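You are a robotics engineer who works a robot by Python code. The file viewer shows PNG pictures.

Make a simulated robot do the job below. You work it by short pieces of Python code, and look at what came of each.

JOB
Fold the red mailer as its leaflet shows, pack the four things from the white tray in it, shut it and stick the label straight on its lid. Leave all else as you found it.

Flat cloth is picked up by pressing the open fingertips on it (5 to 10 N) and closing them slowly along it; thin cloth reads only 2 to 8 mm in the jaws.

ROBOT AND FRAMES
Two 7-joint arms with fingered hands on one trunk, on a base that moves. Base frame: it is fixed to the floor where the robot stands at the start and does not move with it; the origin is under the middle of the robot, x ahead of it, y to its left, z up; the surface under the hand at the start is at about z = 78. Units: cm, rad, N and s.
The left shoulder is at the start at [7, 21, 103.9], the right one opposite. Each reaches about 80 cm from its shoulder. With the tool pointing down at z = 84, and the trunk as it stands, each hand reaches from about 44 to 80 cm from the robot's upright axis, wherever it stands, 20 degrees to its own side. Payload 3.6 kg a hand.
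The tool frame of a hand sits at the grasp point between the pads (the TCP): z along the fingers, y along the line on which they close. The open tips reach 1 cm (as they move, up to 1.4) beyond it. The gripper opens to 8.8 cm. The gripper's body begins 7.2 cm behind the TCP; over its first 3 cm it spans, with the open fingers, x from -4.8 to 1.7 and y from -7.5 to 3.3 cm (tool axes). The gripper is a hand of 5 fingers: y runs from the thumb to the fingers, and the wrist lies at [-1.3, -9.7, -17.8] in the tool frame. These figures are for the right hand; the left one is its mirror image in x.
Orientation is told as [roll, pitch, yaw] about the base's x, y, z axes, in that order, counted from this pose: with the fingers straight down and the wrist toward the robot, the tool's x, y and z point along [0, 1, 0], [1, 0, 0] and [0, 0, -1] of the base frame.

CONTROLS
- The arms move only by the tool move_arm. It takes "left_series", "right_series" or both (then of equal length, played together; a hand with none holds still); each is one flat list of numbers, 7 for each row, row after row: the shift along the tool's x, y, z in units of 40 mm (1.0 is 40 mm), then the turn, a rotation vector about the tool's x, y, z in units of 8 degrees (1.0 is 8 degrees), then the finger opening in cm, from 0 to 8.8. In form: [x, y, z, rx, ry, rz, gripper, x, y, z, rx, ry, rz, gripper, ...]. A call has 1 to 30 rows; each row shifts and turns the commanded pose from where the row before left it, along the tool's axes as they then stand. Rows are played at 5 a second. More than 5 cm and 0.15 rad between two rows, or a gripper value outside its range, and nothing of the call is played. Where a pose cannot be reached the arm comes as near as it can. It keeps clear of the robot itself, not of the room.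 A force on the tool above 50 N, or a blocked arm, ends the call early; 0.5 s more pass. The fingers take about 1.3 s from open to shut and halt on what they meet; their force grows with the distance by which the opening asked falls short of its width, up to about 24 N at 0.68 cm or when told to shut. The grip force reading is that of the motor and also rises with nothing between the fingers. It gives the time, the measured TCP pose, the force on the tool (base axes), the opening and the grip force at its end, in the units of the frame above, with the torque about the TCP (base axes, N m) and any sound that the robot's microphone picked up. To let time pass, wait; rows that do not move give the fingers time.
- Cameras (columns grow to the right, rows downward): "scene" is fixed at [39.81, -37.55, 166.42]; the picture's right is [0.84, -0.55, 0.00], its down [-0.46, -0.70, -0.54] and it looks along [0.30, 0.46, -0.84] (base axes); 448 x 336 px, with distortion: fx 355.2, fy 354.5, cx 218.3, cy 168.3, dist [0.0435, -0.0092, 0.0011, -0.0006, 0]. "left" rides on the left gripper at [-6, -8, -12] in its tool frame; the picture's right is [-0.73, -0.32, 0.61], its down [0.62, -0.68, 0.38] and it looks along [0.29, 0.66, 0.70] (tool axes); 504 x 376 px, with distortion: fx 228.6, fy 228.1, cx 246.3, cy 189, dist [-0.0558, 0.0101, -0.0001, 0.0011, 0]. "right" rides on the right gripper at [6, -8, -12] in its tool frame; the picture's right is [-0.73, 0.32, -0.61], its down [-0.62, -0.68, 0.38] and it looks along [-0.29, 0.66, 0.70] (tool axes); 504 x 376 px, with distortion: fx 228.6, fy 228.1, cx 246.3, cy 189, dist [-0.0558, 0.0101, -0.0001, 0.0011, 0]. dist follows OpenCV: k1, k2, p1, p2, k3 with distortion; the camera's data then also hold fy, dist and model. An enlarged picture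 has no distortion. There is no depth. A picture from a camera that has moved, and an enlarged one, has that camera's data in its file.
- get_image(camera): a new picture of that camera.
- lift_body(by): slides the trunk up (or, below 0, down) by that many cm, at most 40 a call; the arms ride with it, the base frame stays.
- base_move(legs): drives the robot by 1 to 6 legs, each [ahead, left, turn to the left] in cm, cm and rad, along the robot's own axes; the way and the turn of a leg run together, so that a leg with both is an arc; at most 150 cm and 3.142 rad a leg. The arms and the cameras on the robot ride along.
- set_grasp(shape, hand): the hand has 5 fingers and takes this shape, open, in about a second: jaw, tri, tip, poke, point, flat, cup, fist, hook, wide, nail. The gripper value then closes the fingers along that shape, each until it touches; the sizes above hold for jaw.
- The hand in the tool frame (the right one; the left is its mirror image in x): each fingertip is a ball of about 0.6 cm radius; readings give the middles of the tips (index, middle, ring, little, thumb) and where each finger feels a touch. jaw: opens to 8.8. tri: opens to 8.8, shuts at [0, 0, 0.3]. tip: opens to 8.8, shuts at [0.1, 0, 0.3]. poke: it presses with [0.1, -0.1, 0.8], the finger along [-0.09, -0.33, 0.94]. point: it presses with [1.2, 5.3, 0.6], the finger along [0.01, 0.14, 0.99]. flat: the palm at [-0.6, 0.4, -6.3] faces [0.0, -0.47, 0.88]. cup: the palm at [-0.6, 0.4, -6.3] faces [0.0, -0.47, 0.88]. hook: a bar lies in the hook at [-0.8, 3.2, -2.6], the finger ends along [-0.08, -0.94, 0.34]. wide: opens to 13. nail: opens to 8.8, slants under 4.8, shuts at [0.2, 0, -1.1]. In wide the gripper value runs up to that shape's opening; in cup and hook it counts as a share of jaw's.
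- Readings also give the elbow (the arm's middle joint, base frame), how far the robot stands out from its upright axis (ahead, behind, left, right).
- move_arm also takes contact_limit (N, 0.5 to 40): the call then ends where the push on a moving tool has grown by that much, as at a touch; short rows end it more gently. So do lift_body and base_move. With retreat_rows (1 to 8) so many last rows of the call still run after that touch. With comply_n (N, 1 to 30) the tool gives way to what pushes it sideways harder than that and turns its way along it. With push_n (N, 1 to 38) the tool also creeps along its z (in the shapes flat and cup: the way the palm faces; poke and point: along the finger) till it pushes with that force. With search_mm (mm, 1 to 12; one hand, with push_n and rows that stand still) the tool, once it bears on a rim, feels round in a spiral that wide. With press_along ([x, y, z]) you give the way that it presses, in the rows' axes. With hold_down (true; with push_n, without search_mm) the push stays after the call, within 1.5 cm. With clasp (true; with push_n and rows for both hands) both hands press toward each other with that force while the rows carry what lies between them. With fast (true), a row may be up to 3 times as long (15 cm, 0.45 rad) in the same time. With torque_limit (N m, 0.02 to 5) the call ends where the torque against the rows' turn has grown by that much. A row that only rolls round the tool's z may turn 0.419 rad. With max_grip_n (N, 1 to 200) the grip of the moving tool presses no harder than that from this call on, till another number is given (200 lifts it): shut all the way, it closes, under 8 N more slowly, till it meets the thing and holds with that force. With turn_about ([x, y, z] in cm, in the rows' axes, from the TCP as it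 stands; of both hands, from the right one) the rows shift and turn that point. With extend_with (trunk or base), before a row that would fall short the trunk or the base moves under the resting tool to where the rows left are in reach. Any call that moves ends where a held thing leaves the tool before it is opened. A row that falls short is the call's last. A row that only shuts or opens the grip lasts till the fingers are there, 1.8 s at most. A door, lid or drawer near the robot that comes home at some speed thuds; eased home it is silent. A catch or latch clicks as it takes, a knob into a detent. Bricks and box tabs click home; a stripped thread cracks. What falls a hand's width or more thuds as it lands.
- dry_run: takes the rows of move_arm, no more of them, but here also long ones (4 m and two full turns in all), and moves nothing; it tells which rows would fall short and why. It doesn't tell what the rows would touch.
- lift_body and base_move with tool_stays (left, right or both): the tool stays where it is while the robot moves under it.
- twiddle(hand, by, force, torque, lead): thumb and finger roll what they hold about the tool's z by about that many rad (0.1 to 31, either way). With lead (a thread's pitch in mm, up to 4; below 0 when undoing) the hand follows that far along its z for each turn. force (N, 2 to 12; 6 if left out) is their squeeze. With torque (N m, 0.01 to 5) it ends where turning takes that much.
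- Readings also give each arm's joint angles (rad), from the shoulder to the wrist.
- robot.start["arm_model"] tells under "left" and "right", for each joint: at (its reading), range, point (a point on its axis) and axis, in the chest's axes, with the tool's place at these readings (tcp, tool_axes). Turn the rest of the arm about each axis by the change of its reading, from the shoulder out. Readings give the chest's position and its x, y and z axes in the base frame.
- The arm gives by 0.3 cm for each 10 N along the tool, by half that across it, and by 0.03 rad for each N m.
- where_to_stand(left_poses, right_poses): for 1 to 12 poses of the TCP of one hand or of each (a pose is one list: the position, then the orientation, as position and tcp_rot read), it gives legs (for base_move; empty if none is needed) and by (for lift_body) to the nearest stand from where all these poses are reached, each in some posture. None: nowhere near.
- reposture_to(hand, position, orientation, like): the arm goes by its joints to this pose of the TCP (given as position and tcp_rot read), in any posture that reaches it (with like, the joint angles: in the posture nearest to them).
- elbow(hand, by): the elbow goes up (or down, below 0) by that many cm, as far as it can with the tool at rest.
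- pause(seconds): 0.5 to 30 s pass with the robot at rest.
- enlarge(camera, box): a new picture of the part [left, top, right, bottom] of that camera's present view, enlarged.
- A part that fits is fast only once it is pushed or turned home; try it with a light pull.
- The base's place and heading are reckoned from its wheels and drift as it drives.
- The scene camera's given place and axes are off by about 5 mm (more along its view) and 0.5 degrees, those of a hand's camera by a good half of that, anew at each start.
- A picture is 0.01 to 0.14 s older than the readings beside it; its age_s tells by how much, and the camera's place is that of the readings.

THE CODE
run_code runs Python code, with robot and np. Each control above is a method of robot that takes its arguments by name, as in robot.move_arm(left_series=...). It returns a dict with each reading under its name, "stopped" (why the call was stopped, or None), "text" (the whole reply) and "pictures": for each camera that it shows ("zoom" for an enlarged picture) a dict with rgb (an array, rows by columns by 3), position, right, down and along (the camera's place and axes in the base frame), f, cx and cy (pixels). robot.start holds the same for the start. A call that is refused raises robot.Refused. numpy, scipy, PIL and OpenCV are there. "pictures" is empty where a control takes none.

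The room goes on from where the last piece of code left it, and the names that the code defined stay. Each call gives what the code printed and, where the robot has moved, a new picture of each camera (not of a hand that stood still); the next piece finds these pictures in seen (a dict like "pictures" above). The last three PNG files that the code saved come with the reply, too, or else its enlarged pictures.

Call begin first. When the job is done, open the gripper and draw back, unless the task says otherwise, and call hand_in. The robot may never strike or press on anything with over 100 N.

Request:
begin()

```text
The code runs in /workdir/runs/start0.
clock: 0.0
left_position: [34.74, 32.15, 99.74]
left_tcp_rot: [-0.001, -0.001, 0.001]
left_ft_force: [-0.2, 0.1, 0.0]
left_ft_torque: [-0.03, 0.02, -0.02]
left_width: 8.8
left_finger_force: 0.1
left_shape: jaw
left_fingertips: [[-0.49, 4.85, 0.18], [0.9, 4.96, 0.29], [2.31, 5.07, -0.01], [3.61, 4.81, -1.55], [0.01, -4.95, 0.07]]
left_joint angles: [0.705, 2.093, -0.304, 2.452, 1.756, -1.031, 0.735]
left_elbow: [-0.41, 47.79, 116.82]
right_position: [44.76, 5.26, 87.5]
right_tcp_rot: [0.001, 0.001, 0.0]
right_ft_force: [0.3, 0.2, 0.3]
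right_ft_torque: [0.03, 0.01, 0.03]
right_width: 8.73
right_finger_force: 0.1
right_shape: jaw
right_fingertips: [[0.5, 4.92, 0.19], [-0.92, 5.03, 0.31], [-2.25, 5.0, -0.01], [-3.63, 4.79, -1.56], [0.0, -4.92, 0.06]]
right_joint angles: [1.96, 0.183, -1.876, 1.993, -1.955, 1.365, -1.251]
right_elbow: [35.76, -23.91, 114.87]
trunk travel left (down, up): [-57.5, 36.5]
robot x, y, heading: [-0.09, -0.28, -0.003]
stands out: [51.1, 26.7, 56.1, 30.4]
chest position: [0.26, 0.23, 103.86]
chest axes: [[1.0, 0.0, -0.0018], [0.0, 1.0, -0.0014], [0.0018, 0.0014, 1.0]]
at 0 s; pictures: scene, right, left
```

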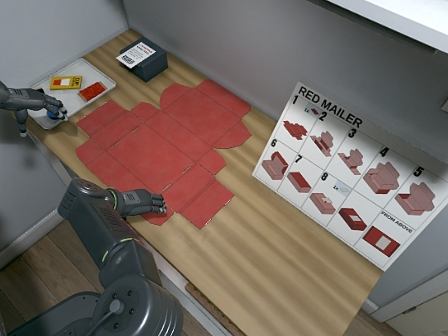

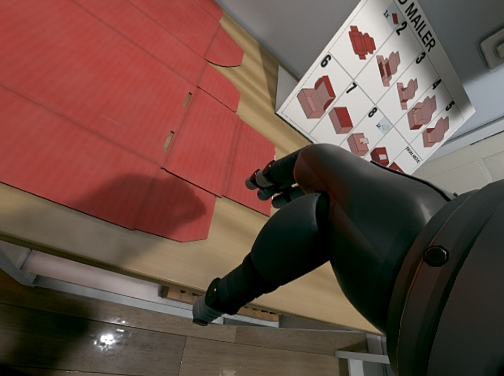

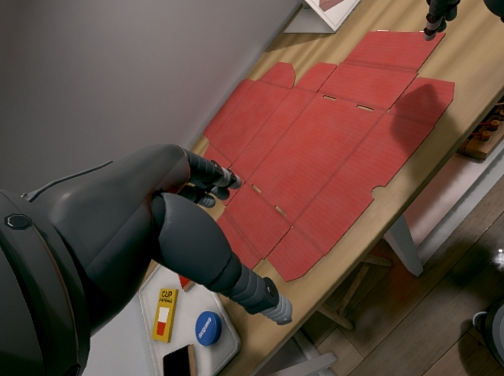

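```python
from PIL import Image
import cv2
def save(p,name):
    Image.fromarray(p['rgb'] if isinstance(p,dict) else p).save(name)
r=robot.enlarge(camera='scene',box=[245,75,448,275]); save(r['pictures']['zoom'],'a.png'); print(r['text']); print(r['pictures']['zoom']['rgb'].shape)
r=robot.enlarge(camera='right',box=[270,0,480,180]); save(r['pictures']['zoom'],'b.png')
r=robot.enlarge(camera='scene',box=[20,25,270,235]); save(r['pictures']['zoom'],'c.png')
print({k:v for k,v in robot.start.items() if k not in('pictures','text')})
```

```text
1.67 times; it has an f, cx and cy of its own
(333, 448, 3)
{'stopped': None, 'clock': 0.0, 'left_position': [34.74, 32.15, 99.74], 'left_tcp_rot': [-0.001, -0.001, 0.001], 'left_ft_force': [-0.2, 0.1, 0.0], 'left_ft_torque': [-0.03, 0.02, -0.02], 'left_width': 8.8, 'left_finger_force': 0.1, 'left_shape': 'jaw', 'left_fingertips': [[-0.49, 4.85, 0.18], [0.9, 4.96, 0.29], [2.31, 5.07, -0.01], [3.61, 4.81, -1.55], [0.01, -4.95, 0.07]], 'left_joint angles': [0.705, 2.093, -0.304, 2.452, 1.756, -1.031, 0.735], 'left_elbow': [-0.41, 47.79, 116.82], 'right_position': [44.76, 5.26, 87.5], 'right_tcp_rot': [0.001, 0.001, 0.0], 'right_ft_force': [0.3, 0.2, 0.3], 'right_ft_torque': [0.03, 0.01, 0.03], 'right_width': 8.73, 'right_finger_force': 0.1, 'right_shape': 'jaw', 'right_fingertips': [[0.5, 4.92, 0.19], [-0.92, 5.03, 0.31], [-2.25, 5.0, -0.01], [-3.63, 4.79, -1.56], [0.0, -4.92, 0.06]], 'right_joint angles': [1.96, 0.183, -1.876, 1.993, -1.955, 1.365, -1.251], 'right_elbow': [35.76, -23.91, 114.87], 'trunk travel left (down, up)': [-57.5, 36.5], 'robot x, y, heading': [-0.09, -0.28, -0.003], 'stands out': [51.1, 26.7, 56.1, 30.4], 'chest position': [0.26, 0.23, 103.86], 'chest axes': [[1.0, 0.0, -0.0018], [0.0, 1.0, -0.0014], [0.0018, 0.0014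, 1.0]], 'arm_model': {'left': {'at': [0.70581, 2.09178, -0.30439, 2.45166, 1.75563, -1.03236, 0.73426], 'range': [[-1.15192, 2.96706], [-0.40143, 2.56563], [-2.56563, 2.56563], [0.03491, 2.51327], [-2.86234, 2.86234], [-1.41372, 1.41372], [-3.00197, 3.00197]], 'point': [[6.81, 14.09, 0.05], [6.81, 20.88, 0.06], [3.83, 28.86, 3.55], [-0.51, 47.91, 12.93], [8.52, 44.5, 14.36], [24.73, 33.13, 13.89], [28.06, 33.14, 9.51]], 'axis': [[0.0, -1.0, -0.0014], [0.7599, -0.0009, 0.65], [0.3236, -0.8668, -0.3795], [0.31, 0.4761, -0.8229], [-0.8185, 0.574, 0.0236], [-0.5323, -0.7424, -0.4067], [-0.6051, -0.0023, 0.7962]], 'slides': [False, False, False, False, False, False, False], 'tcp': [34.49, 31.92, -3.85], 'tool_axes': [[-0.0015, 1.0, 0.0017], [1.0, 0.0015, 0.0041], [0.0041, 0.0017, -1.0]]}, 'right': {'at': [1.95983, 0.18274, -1.87658, 1.99386, -1.95407, 1.36555, -1.25123], 'range': [[-1.15192, 2.96706], [-0.40143, 2.56563], [-2.56563, 2.56563], [0.03491, 2.51327], [-2.86234, 2.86234], [-1.41372, 1.41372], [-3.00197, 3.00197]], 'point': [[6.81, -14.38, 0.01], [6.81, -21.17, 0.0], [15.18, -22.85, 3.44], [35.5, -24.04, 10.87], [37.1, -14.73, 8.38], [34.68, 3.69, 1.53], [38.0, 3.7, -2.85]], 'axis': [[0.0, -1.0, -0.0014], [0.3809, 0.0013, -0.9246], [0.9092, -0.1823, 0.3743], [-0.3127, 0.2948, 0.903], [-0.1225, 0.9302, -0.3461], [-0.7567, -0.3132, -0.5739], [0.6038, 0.002, -0.7972]], 'slides': [False, False, False, False, False, False, False], 'tcp': [44.41, 4.99, -16.23], 'tool_axes': [[-0.0004, 1.0, 0.0022], [1.0, 0.0004, 0.0024], [0.0024, 0.0022, -1.0]]}}}
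at 0 s; pictures: a.png, b.png, c.png
```

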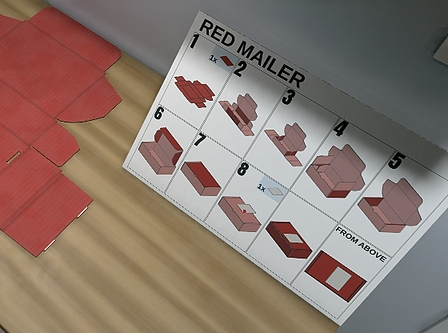

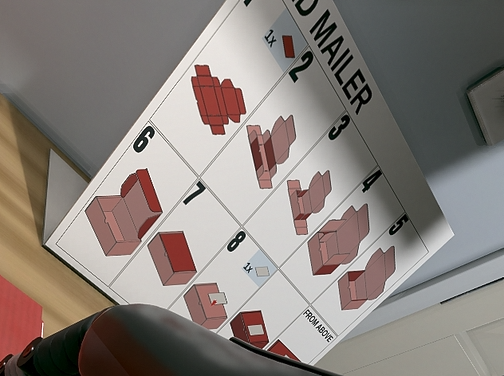

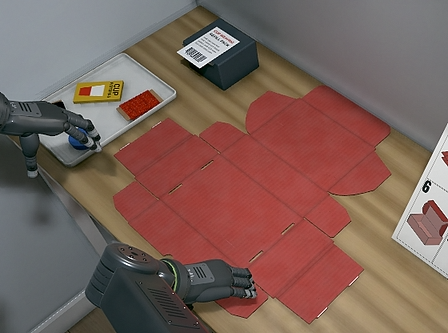

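```python
def zoom(cam,box):
    return robot.enlarge(camera=cam,box=[float(b) for b in box])['pictures']['zoom']
def montage(ims,cols):
    h=max(i.shape[0] for i in ims); w=max(i.shape[1] for i in ims)
    rows=(len(ims)+cols-1)//cols
    M=np.zeros((rows*h,cols*w,3),np.uint8)
    for k,i in enumerate(ims):
        M[(k//cols)*h:(k//cols)*h+i.shape[0],(k%cols)*w:(k%cols)*w+i.shape[1]]=i
    return M
cs=[(296,128),(322,142),(350,160),(381,178),(415,199),(275,166),(299,182),(323,203),(352,218),(381,240)]
ims=[zoom('scene',[x-34,y-30,x+34,y+24])['rgb'] if x+34<=448 else zoom('scene',[380,y-30,448,y+24])['rgb'] for x,y in cs]
save(montage(ims[:6],3),'a.png'); save(montage(ims[6:],2),'b.png')
```

```text
at 0 s; pictures: a.png, b.png
```

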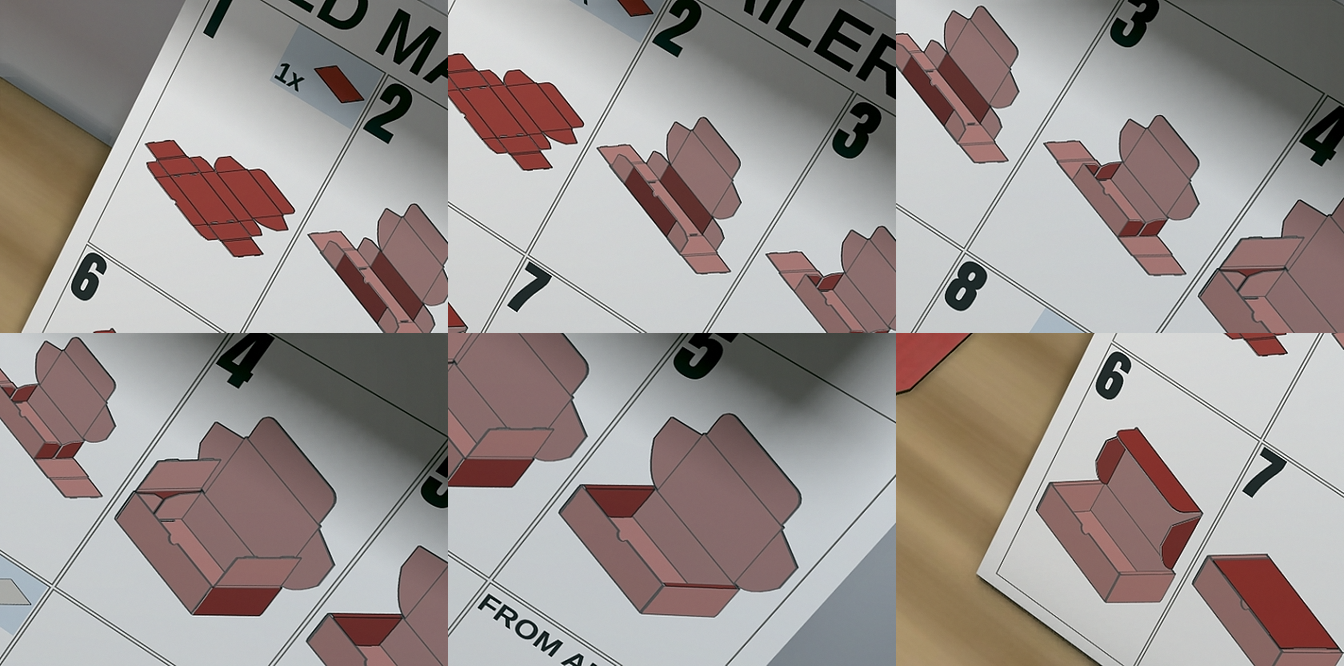

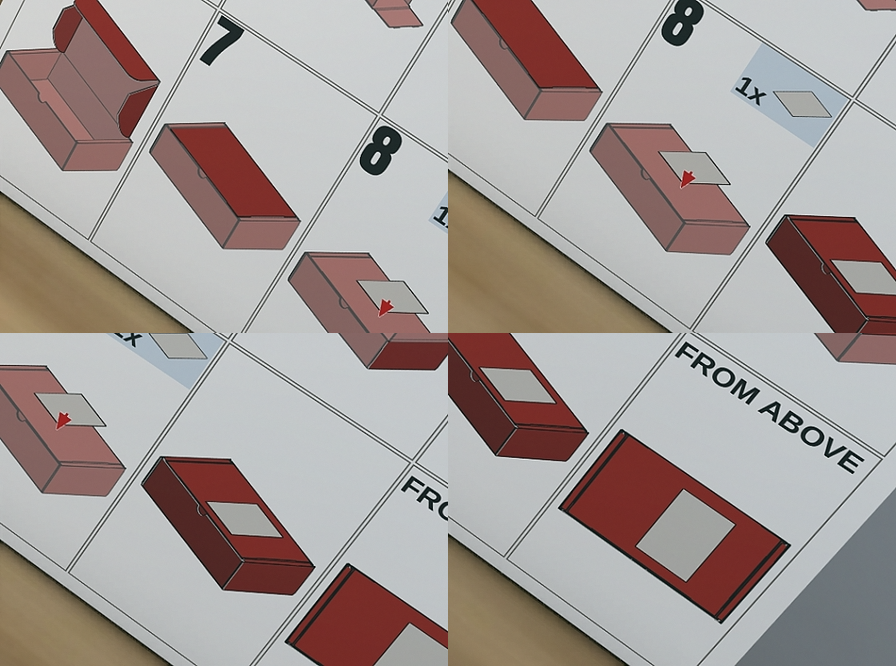

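```python
z=zoom('scene',[100,100,200,175]); print({k:v for k,v in z.items() if k!='rgb'})
S=robot.get_image(camera='scene')['pictures']['scene']; print({k:v for k,v in S.items() if k!='rgb'})
def proj(p,P):
    P=np.asarray(P,float); d=P-np.array(p['position'])
    X=d@np.array(p['right']);Y=d@np.array(p['down']);Z=d@np.array(p['along'])
    x=X/Z;y=Y/Z
    if p.get('dist') is not None:
        k1,k2,p1,p2,k3=p['dist']; r2=x*x+y*y; f=1+k1*r2+k2*r2**2+k3*r2**3
        x,y=x*f+2*p1*x*y+p2*(r2+2*x*x), y*f+p1*(r2+2*y*y)+2*p2*x*y
    u=p['f']*x+p['cx']; v=p.get('fy',p['f'])*y+p['cy']
    u=np.where(Z>0,u,-1e4)
    return np.stack([u,v],-1)
def ray(p,u,v):
    x=(u-p['cx'])/p['f']; y=(v-p['cy'])/p.get('fy',p['f'])
    if p.get('dist') is not None:
        K=np.array([[p['f'],0,p['cx']],[0,p.get('fy',p['f']),p['cy']],[0,0,1.]])
        x,y=cv2.undistortPoints(np.array([[[u,v]]],float),K,np.array(p['dist'],float))[0,0]
    d=x*np.array(p['right'])+y*np.array(p['down'])+np.array(p['along'])
    return np.array(p['position'],float),d/np.linalg.norm(d)
def bp(p,u,v,z=78.):
    o,d=ray(p,u,v); return o+d*(z-o[2])/d[2]
def tri(obs):
    A=np.zeros((3,3));b=np.zeros(3)
    for p,u,v in obs:
        o,d=ray(p,u,v);M=np.eye(3)-np.outer(d,d);A+=M;b+=M@o
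    X=np.linalg.solve(A,b)
    return X,[round(float(np.linalg.norm(np.cross(X-ray(*o)[0],ray(*o)[1]))),2) for o in obs]
def ortho(ps,x0,x1,y0,y1,z=78.,s=14,grid=5):
    # image: up=+x, left=+y
    if isinstance(ps,dict): ps=[ps]
    H=int((x1-x0)*s);W=int((y1-y0)*s)
    xs=x1-(np.arange(H)+.5)/s; ys=y1-(np.arange(W)+.5)/s
    X,Y=np.meshgrid(xs,ys,indexing='ij'); P=np.stack([X,Y,np.full_like(X,z)],-1)
    out=np.zeros((H,W,3),np.uint8)
    for p in ps:
        uv=proj(p,P).astype(np.float32); h,w=p['rgb'].shape[:2]
        m=(uv[...,0]>=0)&(uv[...,0]<=w-1)&(uv[...,1]>=0)&(uv[...,1]<=h-1)
        im=cv2.remap(np.ascontiguousarray(p['rgb']),uv[...,0],uv[...,1],cv2.INTER_CUBIC)
        out[m]=im[m]
    if grid:
        for x in np.arange(np.ceil(x0/grid)*grid,x1,grid):
            r=int((x1-x)*s); cv2.putText(out,'%g'%x,(0,r-2),0,.4,(0,255,255),1)
            for y in np.arange(np.ceil(y0/grid)*grid,y1,grid):
                cv2.drawMarker(out,(int((y1-y)*s),r),(0,255,255),cv2.MARKER_CROSS,5,1)
        for y in np.arange(np.ceil(y0/grid)*grid,y1,grid):
            cv2.putText(out,'%g'%y,(int((y1-y)*s)+2,12),0,.4,(0,255,255),1)
    return out
def tiles(cam,box,nx,ny):
    l,t,r,b=box; w=(r-l)/nx;h=(b-t)/ny; out=[]
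    W,H=(448,336) if cam=='scene' else (504,376)
    for i in range(nx):
        for j in range(ny):
            out.append(zoom(cam,[max(0,l+i*w-4),max(0,t+j*h-4),min(W,l+(i+1)*w+4),min(H,t+(j+1)*h+4)]))
    return out
T0=tiles('scene',[15,25,275,245],3,3)
save(ortho(T0,35,100,-15,70,s=13),'a.png')
```

```text
{'position': array([ 39.81, -37.55, 166.42]), 'right': array([ 0.8378, -0.546 ,  0.    ]), 'down': array([-0.4581, -0.7029, -0.5441]), 'along': array([ 0.2971,  0.4559, -0.839 ]), 'f': 1575.4, 'cx': 525.5, 'cy': 302.9, 'age_s': 0.041}
{'position': array([ 39.81, -37.55, 166.42]), 'right': array([ 0.8378, -0.546 ,  0.    ]), 'down': array([-0.4581, -0.7029, -0.5441]), 'along': array([ 0.2971,  0.4559, -0.839 ]), 'f': 355.2, 'cx': 218.3, 'cy': 168.3, 'fy': 354.5, 'dist': array([ 0.0435, -0.0092,  0.0011, -0.0006,  0.    ]), 'model': 'radial', 'age_s': 0.041}
at 0 s; pictures: a.png
```

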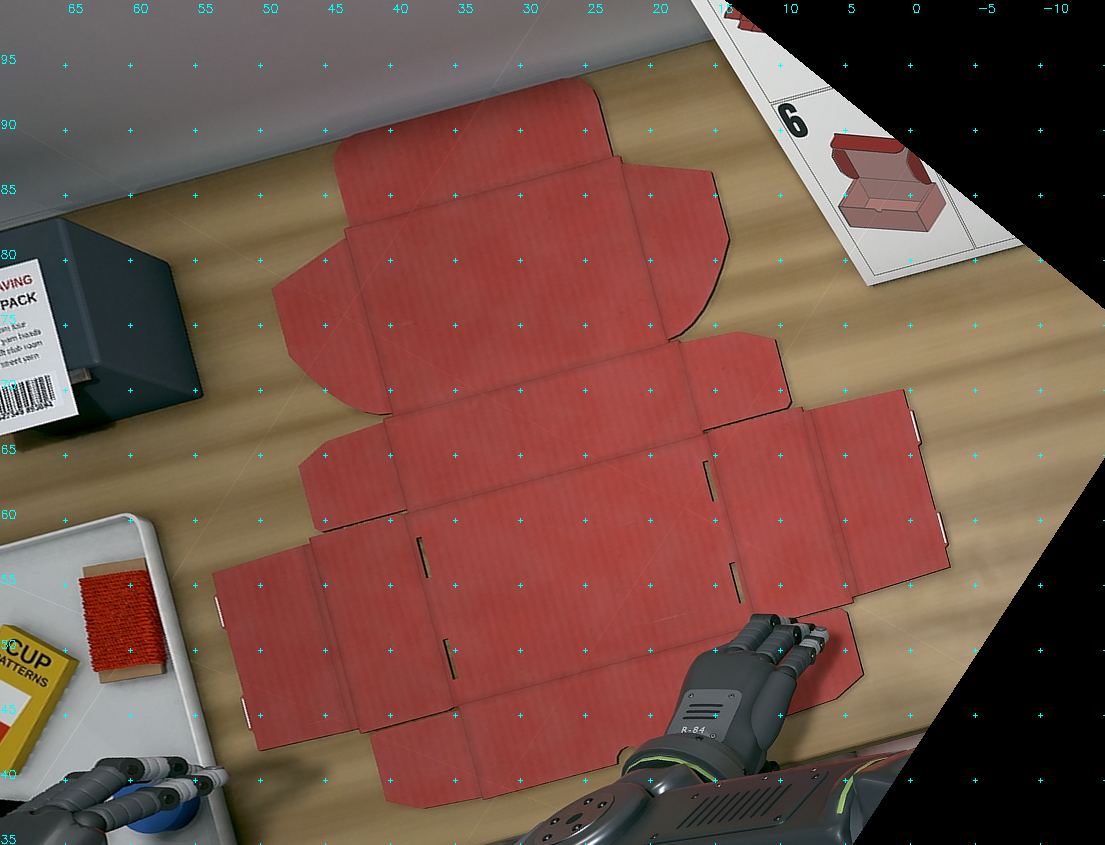

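```python
import time
a=zoom('scene',[20,50,125,135]); b=zoom('scene',[105,25,185,90]); c=zoom('left',[125,255,255,376]); d=zoom('right',[120,20,300,250])
save(montage([a['rgb'],b['rgb'],c['rgb'],d['rgb']],2),'a.png')
L=robot.get_image(camera='left')['pictures']['left']; Rr=robot.get_image(camera='right')['pictures']['right']
TL=tiles('left',[170,0,504,300],3,3)
save(ortho(TL,30,100,-15,70,s=11),'b.png')
save(cv2.resize(S['rgb'],None,fx=2.5,fy=2.5,interpolation=cv2.INTER_CUBIC),'c.png')
```

```text
at 0 s; pictures: a.png, b.png, c.png
```

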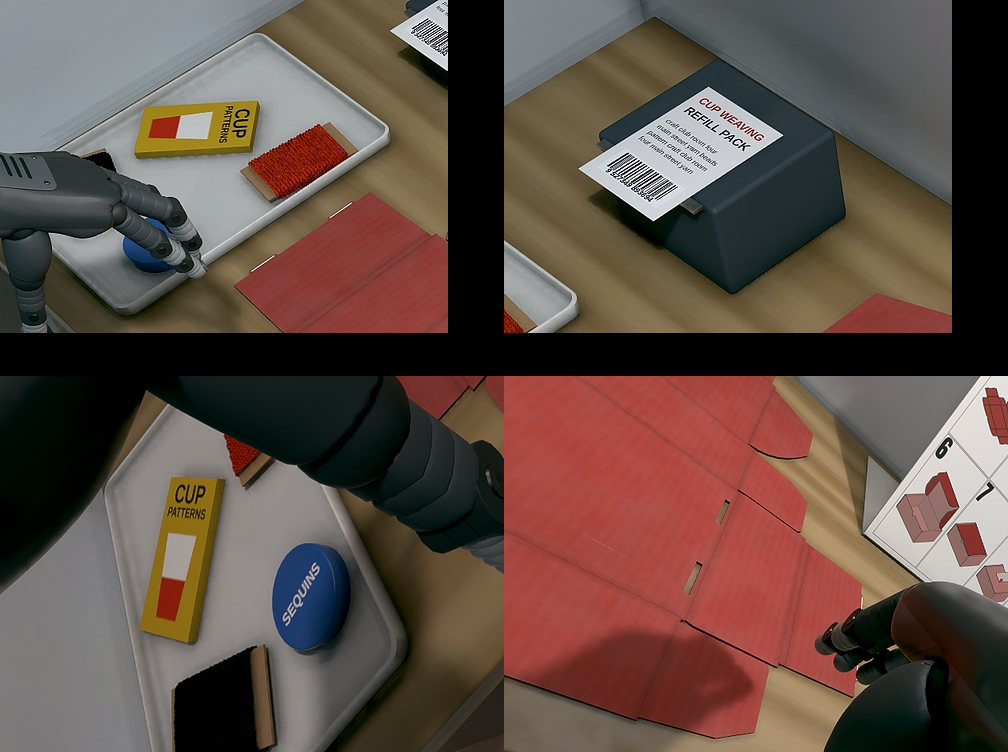

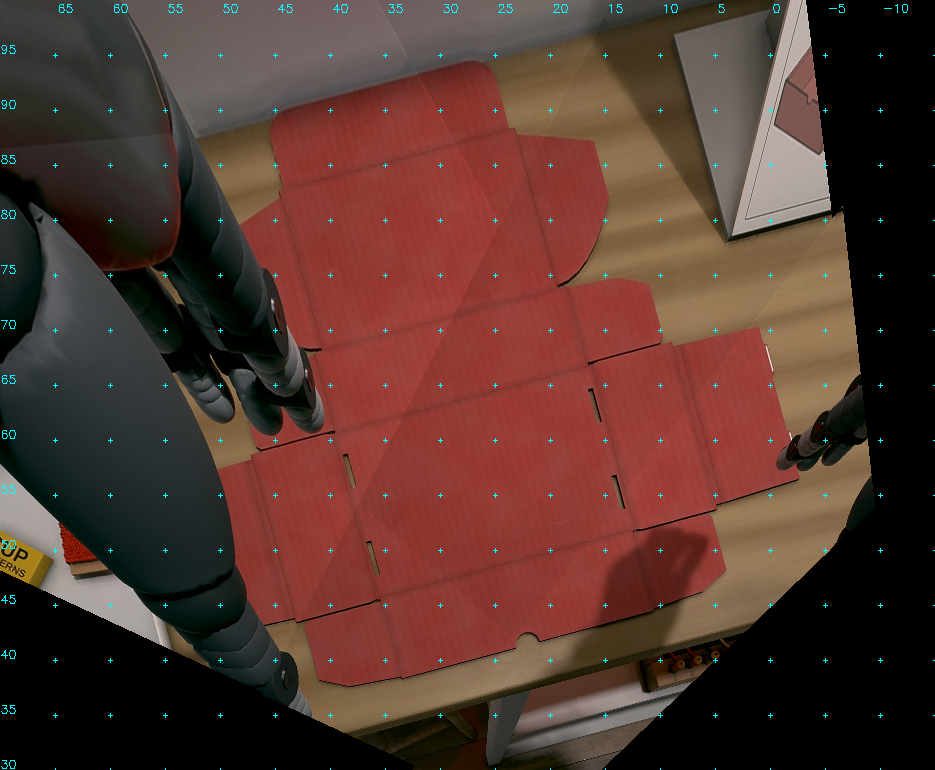

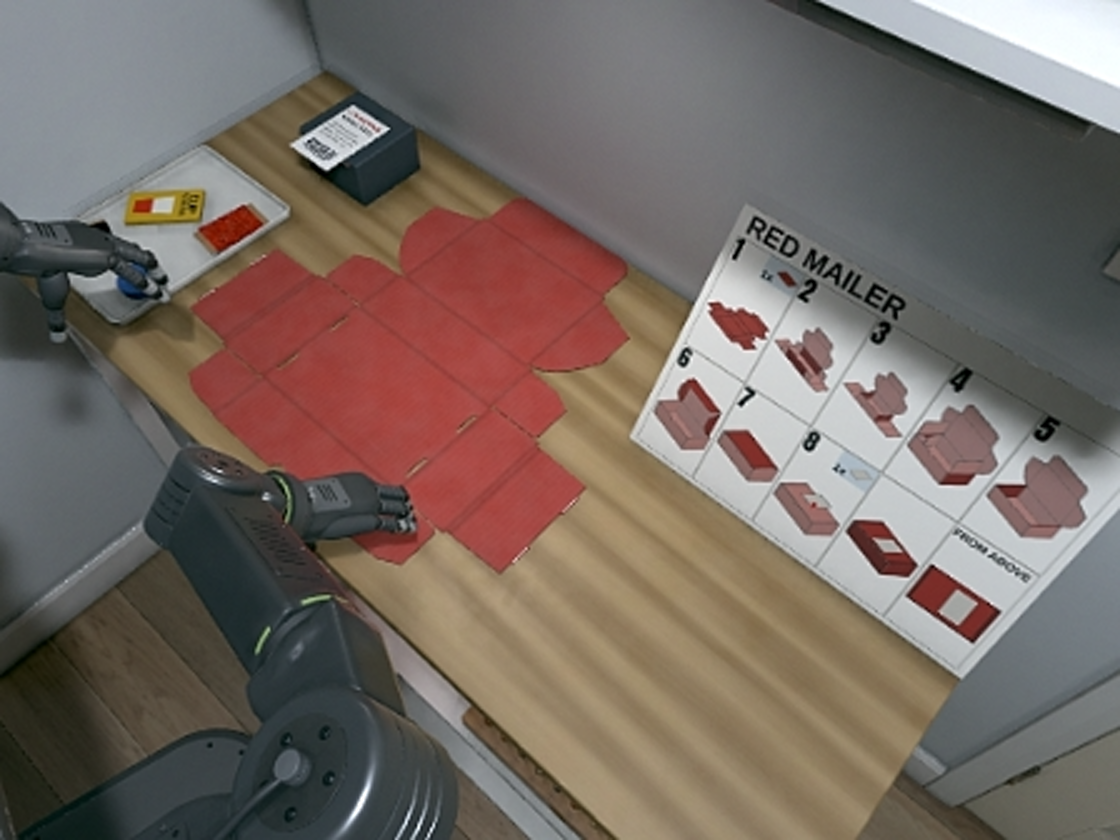

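```python
from scipy.spatial.transform import Rotation as Rot, Slerp
np.set_printoptions(precision=2,suppress=True,linewidth=160)
R0=np.array([[0,1,0],[1,0,0],[0,0,-1.]]).T
d2r=np.pi/180
TYAW=15.2*d2r; TO=np.array([56.2,25.6,78.])
def Rz(a): return Rot.from_euler('z',a,degrees=True).as_matrix()
def Ry(a): return Rot.from_euler('y',a,degrees=True).as_matrix()
def Rx(a): return Rot.from_euler('x',a,degrees=True).as_matrix()
TR=Rz(15.2)
def toT(P): return (np.asarray(P,float)-TO)@TR
def toB(P): return np.asarray(P,float)@TR.T+TO
def ori(yaw=0,pitch=0,roll=0): return Rz(yaw)@Ry(pitch)@Rx(roll)@R0   # in table frame
def rpyB(RT): return Rot.from_matrix(TR@RT@R0.T).as_euler('xyz').tolist()
ST=dict(robot.start)
def upd(r):
    for k,v in r.items():
        if k not in('pictures',): ST[k]=v
    return r
HN={'L':'left','R':'right'}
def pose(h):
    n=HN[h]; return toT(ST[n+'_position']), TR.T@Rot.from_euler('xyz',ST[n+'_tcp_rot']).as_matrix()@R0
def tips(h):
    p,R=pose(h); return p+np.array(ST[HN[h]+'_fingertips'])@R.T
def force(h): return np.array(ST[HN[h]+'_ft_force'])@TR
def ypr(R): return Rot.from_matrix(R@R0.T).as_euler('xyz',degrees=True)[::-1]
def camT(p):
    q=dict(p); q['position']=toT(p['position'])
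    for k in('right','down','along'): q[k]=np.array(p[k])@TR
    return q
for nm,uv in dict(backleft=(129,28),trayfl=(48,129),traybl=(82,59),traybr=(116,85),tabfront=(190,288),tabright=(380,272),leaf1=(253,175),leaf2=(385,271),wallL=(50,80)).items():
    print(nm,toT(bp(S,*uv)))
print('robot',toT([0,0,78]))
print(ST['text'])
```

```text
backleft [36.41 51.85  0.  ]
trayfl [-14.28  31.61   0.  ]
traybl [12.96 50.65  0.  ]
traybr [12.62 31.1   0.  ]
tabfront [-19.96 -36.41   0.  ]
tabright [ 14.21 -68.64   0.  ]
leaf1 [ 15.45 -27.64   0.  ]
leaf2 [ 15.26 -69.43   0.  ]
wallL [-1.12 49.9   0.  ]
robot [-60.95  -9.97   0.  ]
clock: 0.0
left_position: [34.74, 32.15, 99.74]
left_tcp_rot: [-0.001, -0.001, 0.001]
left_ft_force: [-0.2, 0.1, 0.0]
left_ft_torque: [-0.03, 0.02, -0.02]
left_width: 8.8
left_finger_force: 0.1
left_shape: jaw
left_fingertips: [[-0.49, 4.85, 0.18], [0.9, 4.96, 0.29], [2.31, 5.07, -0.01], [3.61, 4.81, -1.55], [0.01, -4.95, 0.07]]
left_joint angles: [0.705, 2.093, -0.304, 2.452, 1.756, -1.031, 0.735]
left_elbow: [-0.41, 47.79, 116.82]
right_position: [44.76, 5.26, 87.5]
right_tcp_rot: [0.001, 0.001, 0.0]
right_ft_force: [0.3, 0.2, 0.3]
right_ft_torque: [0.03, 0.01, 0.03]
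right_width: 8.73
right_finger_force: 0.1
right_shape: jaw
right_fingertips: [[0.5, 4.92, 0.19], [-0.92, 5.03, 0.31], [-2.25, 5.0, -0.01], [-3.63, 4.79, -1.56], [0.0, -4.92, 0.06]]
right_joint angles: [1.96, 0.183, -1.876, 1.993, -1.955, 1.365, -1.251]
right_elbow: [35.76, -23.91, 114.87]
trunk travel left (down, up): [-57.5, 36.5]
robot x, y, heading: [-0.09, -0.28, -0.003]
stands out: [51.1, 26.7, 56.1, 30.4]
chest position: [0.26, 0.23, 103.86]
chest axes: [[1.0, 0.0, -0.0018], [0.0, 1.0, -0.0014], [0.0018, 0.0014, 1.0]]
at 0 s; pictures: none, as the robot has not moved
```

```python
r=upd(robot.lift_body(by=14)); print(r['stopped'])
r=upd(robot.base_move(legs=[[0,0,0.268]])); print(r['text'])
for h in 'LR': print(h,pose(h)[0],ypr(pose(h)[1]),toT(ST[HN[h]+'_elbow']))
```

```text
None
clock: 3.8
left_position: [24.76, 40.43, 113.71]
left_tcp_rot: [-0.001, 0.002, 0.277]
left_ft_force: [0.0, -0.1, 0.0]
left_ft_torque: [-0.02, 0.02, 0.02]
left_width: 8.8
left_finger_force: 0.0
left_shape: jaw
left_fingertips: [[-0.49, 4.85, 0.18], [0.9, 4.96, 0.29], [2.31, 5.07, -0.01], [3.61, 4.81, -1.55], [0.01, -4.95, 0.07]]
left_joint angles: [0.703, 2.093, -0.3, 2.449, 1.761, -1.033, 0.733]
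left_elbow: [-13.43, 46.23, 130.59]
right_position: [41.55, 17.27, 101.4]
right_tcp_rot: [-0.001, 0.004, 0.277]
right_ft_force: [-0.2, 0.1, -0.1]
right_ft_torque: [0.0, -0.02, -0.01]
right_width: 8.73
right_finger_force: 0.0
right_shape: jaw
right_fingertips: [[0.5, 4.92, 0.19], [-0.92, 5.03, 0.31], [-2.25, 5.0, -0.01], [-3.63, 4.79, -1.56], [0.0, -4.92, 0.06]]
right_joint angles: [1.963, 0.183, -1.876, 1.993, -1.95, 1.365, -1.255]
right_elbow: [40.68, -13.01, 128.83]
trunk travel left (down, up): [-71.4, 22.6]
robot x, y, heading: [-0.27, 0.29, 0.272]
stands out: [51.2, 26.7, 56.0, 30.4]
chest position: [0.29, 0.06, 117.79]
chest axes: [[0.9621, 0.2725, -0.0021], [-0.2725, 0.9622, -0.0009], [0.0018, 0.0015, 1.0]]
L [-26.45  22.55  35.71] [ 0.67  0.11 -0.06] [-61.79  38.16  52.59]
R [-16.32  -4.2   23.4 ] [ 0.67  0.23 -0.06] [-25.1  -33.19  50.83]
at 4 s; pictures: scene, right, left
```

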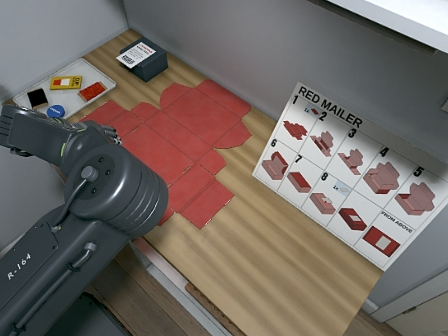

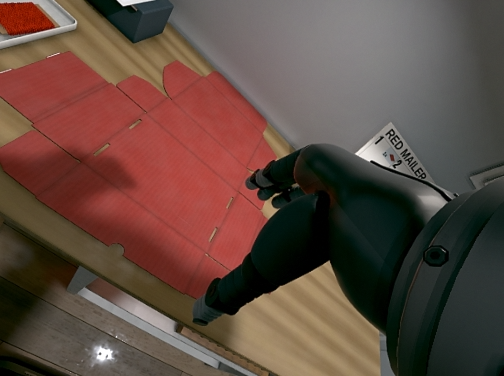

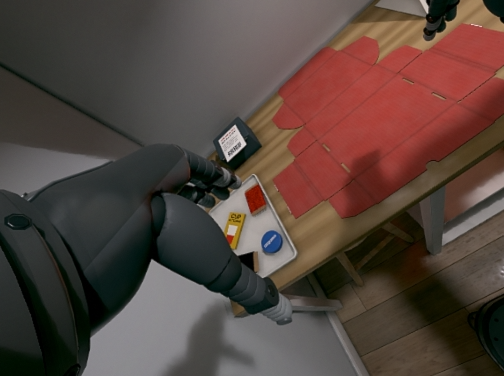

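```python
AM=robot.start['arm_model']
def fk(h,q):
    m=AM[HN[h]]; R=np.eye(3); t=np.zeros(3); pts=[];axs=[]
    for i in range(7):
        a=np.array(m['axis'][i]);a=a/np.linalg.norm(a);p=np.array(m['point'][i])
        pts.append(R@p+t); axs.append(R@a)
        Ri=Rot.from_rotvec(a*(q[i]-m['at'][i])).as_matrix()
        t=R@(p-Ri@p)+t; R=R@Ri
    return R@np.array(m['tcp'])+t, R@np.array(m['tool_axes']).T, np.array(pts),np.array(axs)
def chest():
    return toT(ST['chest position']), TR.T@np.array(ST['chest axes']).T
def fkT(h,q,dc=(0,0,0)):
    c,C=chest(); c=c+np.array(dc); p,R,pts,axs=fk(h,q); return c+C@p,C@R,c+pts@C.T,axs@C.T
def ik(h,p,R,q0,dc=(0,0,0),it=80):
    q=np.array(q0,float); rg=np.array(AM[HN[h]]['range'])
    for k in range(it):
        P,RR,pts,axs=fkT(h,q,dc)
        e=np.r_[(p-P)/20,Rot.from_matrix(R@RR.T).as_rotvec()]
        if np.linalg.norm(e)<1e-3: break
        J=np.vstack([np.cross(axs,P-pts).T/20,axs.T])
        for _ in range(3):
            dq=J.T@np.linalg.solve(J@J.T+.003*np.eye(6),e)
            bad=((q<=rg[:,0]+.021)&(dq<0))|((q>=rg[:,1]-.021)&(dq>0))
            if not bad.any(): break
            J[:,bad]=0
        dq*=min(1,.4/np.abs(dq).max()) if np.abs(dq).max()>0 else 1
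        q=np.clip(q+dq,rg[:,0]+.02,rg[:,1]-.02)
    return q,np.linalg.norm(e),pts[3]
def iks(h,p,R,n=25,dc=(0,0,0)):
    rg=np.array(AM[HN[h]]['range']); out=[]
    rs=np.random.RandomState(0)
    for k in range(n):
        q,e,el=ik(h,np.array(p,float),R,rg[:,0]+rs.rand(7)*(rg[:,1]-rg[:,0]),dc)
        if e<3e-3: out.append((q,el,np.min(np.minimum(q-rg[:,0],rg[:,1]-q))))
    return sorted(out,key=lambda o:o[1][2])
def Q(h): return np.array(ST[HN[h]+'_joint angles'])
for h in 'LR': print(fkT(h,Q(h))[0],pose(h)[0])
print(chest()[0])
for o in iks('R',[-12,-18,8],ori()): print(o[0],o[1],round(o[2],2))
```

```text
[-26.51  22.28  35.92] [-26.45  22.55  35.71]
[-16.32  -4.55  23.57] [-16.32  -4.2   23.4 ]
[-60.65  -9.99  39.79]
[ 1.18  0.66 -1.59  2.02 -2.61  1.39 -1.65] [-29.4  -47.23  29.68] 0.02
[ 1.18  0.66 -1.59  2.02 -2.61  1.39 -1.65] [-29.37 -47.22  29.75] 0.03
[ 1.21  0.65 -1.63  2.02 -2.6   1.37 -1.63] [-29.09 -47.2   30.4 ] 0.04
[ 1.26  0.65 -1.69  2.02  0.56 -1.35  1.55] [-28.66 -47.12  31.45] 0.06
[ 1.31  0.65 -1.75  2.02  0.57 -1.33  1.59] [-28.22 -46.97  32.58] 0.08
[ 1.38  0.63 -1.82  2.02 -2.55  1.3  -1.51] [-27.7  -46.71  33.99] 0.12
[ 1.65  0.53 -2.15  2.02 -2.47  1.14 -1.28] [-25.77 -44.26  40.45] 0.27
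[ 1.85  0.38 -2.4   2.02  0.71 -0.99  2.08] [-24.85 -40.31  45.88] 0.17
at 4 s; pictures: none, as the robot has not moved
```

```python
GR={'L':8.8,'R':8.8}
LAST={}
def rows_from(p0,R0_,seq):
    out=[];p,R=p0,R0_
    for (p1,R1,g) in seq:
        out.append(list(R.T@(p1-p)/4)+list(Rot.from_matrix(R.T@R1).as_rotvec()/(8*d2r))+[g]); p,R=p1,R1
    return out
def interp(a,b,n):
    (p0,Ra,g0),(p1,Rb,g1)=a,b; rv=Rot.from_matrix(Ra.T@Rb).as_rotvec()
    return [(p0+(p1-p0)*k/n,Ra@Rot.from_rotvec(rv*k/n).as_matrix(),g0+(g1-g0)*k/n) for k in range(1,n+1)]
def nsteps(a,b,step,rstep):
    return max(1,int(np.ceil(np.linalg.norm(b[0]-a[0])/step-1e-6)),int(np.ceil(Rot.from_matrix(a[1].T@b[1]).magnitude()/(rstep*d2r)-1e-6)))
def norm_wp(h,wps):
    p,R=pose(h); cur=(p,R,GR[h]); out=[cur]
    if isinstance(wps,tuple): wps=[wps]
    for w in wps:
        w=tuple(w)+(None,)*(3-len(w))
        cur=(cur[0] if w[0] is None else np.array(w[0],float),cur[1] if w[1] is None else w[1],cur[2] if w[2] is None else w[2]); out.append(cur)
    return out
def plan(L=None,R=None,step=3.,rstep=7.5,hold=0):
    W={h:norm_wp(h,w) for h,w in(('L',L),('R',R)) if w is not None}
    n=max(len(w) for w in W.values())
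    for h in W: W[h]+= [W[h][-1]]*(n-len(W[h]))
    seq={h:[] for h in W}
    for i in range(n-1):
        k=max(nsteps(W[h][i],W[h][i+1],step,rstep) for h in W)
        for h in W: seq[h]+=interp(W[h][i],W[h][i+1],k)
    for h in W: seq[h]+=[seq[h][-1]]*hold
    return W,seq
def stat(hs='LR'):
    for h in hs:
        n=HN[h];p,R=pose(h)
        print(h,'p',p,'ypr',ypr(R).round(1),'F',force(h).round(1),'w',ST[n+'_width'],'gf',ST[n+'_finger_force'],'el',toT(ST[n+'_elbow']).round(0),'q',Q(h).round(1),{k:v for k,v in LAST.items() if k.startswith(n) and 'touch' in k})
KNOWN=set(robot.start.keys())
def mv(L=None,R=None,step=3.,rstep=7.5,hold=0,quiet=False,**kw):
    global LAST
    W,seq=plan(L,R,step,rstep,hold)
    rows={h:rows_from(W[h][0][0],W[h][0][1],seq[h]) for h in W}
    N=len(next(iter(rows.values()))); nch=int(np.ceil(N/30)); cs=int(np.ceil(N/nch))
    for i in range(0,N,cs):
        a={HN[h]+'_series':[float(x) for r_ in rows[h][i:i+cs] for x in r_] for h in rows}
        r=robot.move_arm(**a,**kw); upd(r); LAST=r
        for h in rows: GR[h]=rows[h][min(i+cs,N)-1][6]
        ex={k:v for k,v in r.items() if k not in KNOWN and k not in('pictures','text')}
        if ex and not quiet: print('  +',ex)
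        if r['stopped']:
            if not quiet: print('  STOP:',r['stopped'])
            break
    if not quiet:
        stat(''.join(W))
        for h in W:
            e=pose(h)[0]-W[h][-1][0]; ea=Rot.from_matrix(pose(h)[1].T@W[h][-1][1]).magnitude()/d2r
            if np.linalg.norm(e)>.25 or ea>1.5: print('  off',h,e,round(ea,1))
    return r
def dry(L=None,R=None):
    W,_=plan(L,R); a={HN[h]+'_series':[float(x) for r_ in rows_from(W[h][0][0],W[h][0][1],W[h][1:]) for x in r_] for h in W}
    t=robot.dry_run(**a)['text']; print(t); return t
def do(f,**kw):
    global LAST
    r=f(**kw); upd(r); LAST=r
    if r.get('stopped'): print('  STOP:',r['stopped'])
    return r
def shape(h,s):
    do(robot.set_grasp,shape=s,hand=HN[h]); GR[h]=13 if s=='wide' else 8.8
def img(c): return camT(robot.get_image(camera=c)['pictures'][c])
def zm(c,box): return camT(zoom(c,box))
r=mv(R=([-18,-22,16],ori(30)))
r=do(robot.elbow,hand='right',by=-15); stat()
print(r['text'])
```

```text
+ {"right joints allow a turn about the tool's z of": [5.411, -0.524]}
R p [-18.03 -22.13  16.3 ] ypr [29.8 -0.3  0. ] F [-0.2  0.3  0.2] w 8.73 gf 0.0 el [-34. -54.  45.] q [ 1.9  0.9 -2.2  2.4 -2.3  0.8 -1.9] {}
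  off R [-0.03 -0.13  0.3 ] 0.3
L p [-26.48  22.53  35.74] ypr [ 0.7  0.  -0.1] F [-0.1 -0.6  0.1] w 8.8 gf 0.0 el [-62.  38.  53.] q [ 0.7  2.1 -0.3  2.4  1.8 -1.   0.7] {}
R p [-18.15 -22.02  16.14] ypr [29.8 -0.2  0. ] F [-0.5  0.4 -0.3] w 8.73 gf 0.0 el [-37. -55.  30.] q [ 1.   1.  -1.2  2.4 -2.3  1.2 -2.3] {}
clock: 8.0
left_position: [24.74, 40.4, 113.74]
left_tcp_rot: [-0.001, 0.0, 0.277]
left_ft_force: [0.1, -0.6, 0.1]
left_ft_torque: [0.03, 0.0, -0.01]
left_width: 8.8
left_finger_force: 0.0
left_shape: jaw
left_fingertips: [[-0.49, 4.85, 0.18], [0.9, 4.96, 0.29], [2.31, 5.07, -0.01], [3.61, 4.81, -1.55], [0.01, -4.95, 0.07]]
left_joint angles: [0.703, 2.094, -0.302, 2.447, 1.761, -1.031, 0.73]
left_elbow: [-13.22, 45.68, 130.63]
right_position: [44.46, -0.41, 94.14]
right_tcp_rot: [0.0, -0.003, 0.786]
right_ft_force: [-0.6, 0.2, -0.3]
right_ft_torque: [0.0, 0.0, 0.02]
right_width: 8.73
right_finger_force: 0.0
right_shape: jaw
right_fingertips: [[0.5, 4.92, 0.19], [-0.92, 5.03, 0.31], [-2.25, 5.0, -0.01], [-3.63, 4.79, -1.56], [0.0, -4.92, 0.06]]
right_joint angles: [1.0, 0.998, -1.166, 2.354, -2.3, 1.248, -2.335]
right_elbow: [34.92, -36.98, 108.47]
trunk travel left (down, up): [-71.4, 22.6]
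robot x, y, heading: [-0.28, 0.29, 0.272]
stands out: [49.5, 26.7, 55.9, 52.2]
chest position: [0.13, 0.11, 117.73]
chest axes: [[0.9623, 0.272, -0.0014], [-0.272, 0.9623, -0.0004], [0.0013, 0.0007, 1.0]]
at 8 s; pictures: scene, right
```

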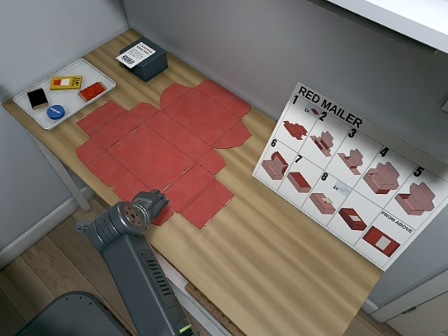

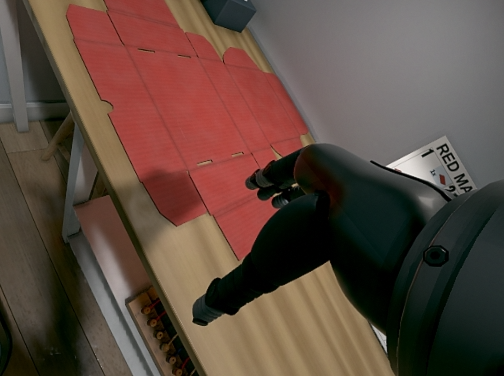

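```python
r=mv(L=([-8,4,16],ori(0)))
def look(c,P,rad):
    p=img(c); uv=proj(p,P); dist=(np.array(P)-p['position'])@p['along']; k=p['f']*rad/dist
    W,H=(448,336) if c=='scene' else (504,376)
    kx=k*W/H
    l,t=max(0,min(uv[0]-kx,W-2*kx)),max(0,min(uv[1]-k,H-2*k))
    return zm(c,[l,t,min(W,l+2*kx),min(H,t+2*k)])
ims=[];SH={}
for s,g in [('jaw',8.8),('nail',4.0),('poke',None),('point',None),('flat',None),('hook',None)]:
    shape('L',s)
    if g is not None and g<8.8: mv(L=(None,None,g),hold=4,quiet=True)
    SH[s]=ST['left_fingertips']; print(s,ST['left_width'],ST['left_fingertips'])
    p,R=pose('L'); c=p+R@np.array([0,0,-4])
    ims+= [look('right',c,10)['rgb'],look('scene',c,10)['rgb']]
save(montage(ims[:6],2),'a.png'); save(montage(ims[6:],2),'b.png')
```

```text
+ {"left joints allow a turn about the tool's z of": [0.524, 0.0]}
L p [-7.97  3.98 16.11] ypr [0.4 0.2 0. ] F [ 0.6 -0.2  0.2] w 8.8 gf 0.1 el [-30.  26.  51.] q [-1.1  2.6  0.8  2.   1.  -0.9  1.7] {}
jaw 8.8 [[-0.49, 4.85, 0.18], [0.9, 4.96, 0.29], [2.31, 5.07, -0.01], [3.61, 4.81, -1.55], [0.01, -4.95, 0.07]]
nail 4.03 [[-0.14, 2.65, -1.07], [0.67, -0.29, -4.0], [2.06, -0.61, -4.6], [3.13, -0.68, -5.24], [-0.09, -2.75, -1.08]]
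poke 0.02 [[-0.08, 0.53, 0.36], [0.86, -0.28, -3.45], [2.05, -0.56, -4.18], [3.32, -0.83, -4.56], [-1.01, 0.13, -3.11]]
point 0.02 [[-1.06, 5.06, 0.18], [0.79, -0.6, -4.31], [2.08, -0.79, -4.94], [3.15, -0.97, -4.9], [-1.59, 2.86, -2.4]]
flat 0.02 [[-1.03, 8.02, -1.96], [1.0, 8.12, -0.79], [2.73, 7.74, -1.5], [4.37, 5.47, -2.19], [-3.59, 4.72, -4.02]]
hook 4.01 [[-0.66, 2.92, -1.38], [0.82, 3.31, -0.77], [2.37, 2.86, -1.14], [4.01, 2.12, -2.42], [-4.12, 4.23, -3.5]]
at 21 s; pictures: scene, left, a.png, b.png
```

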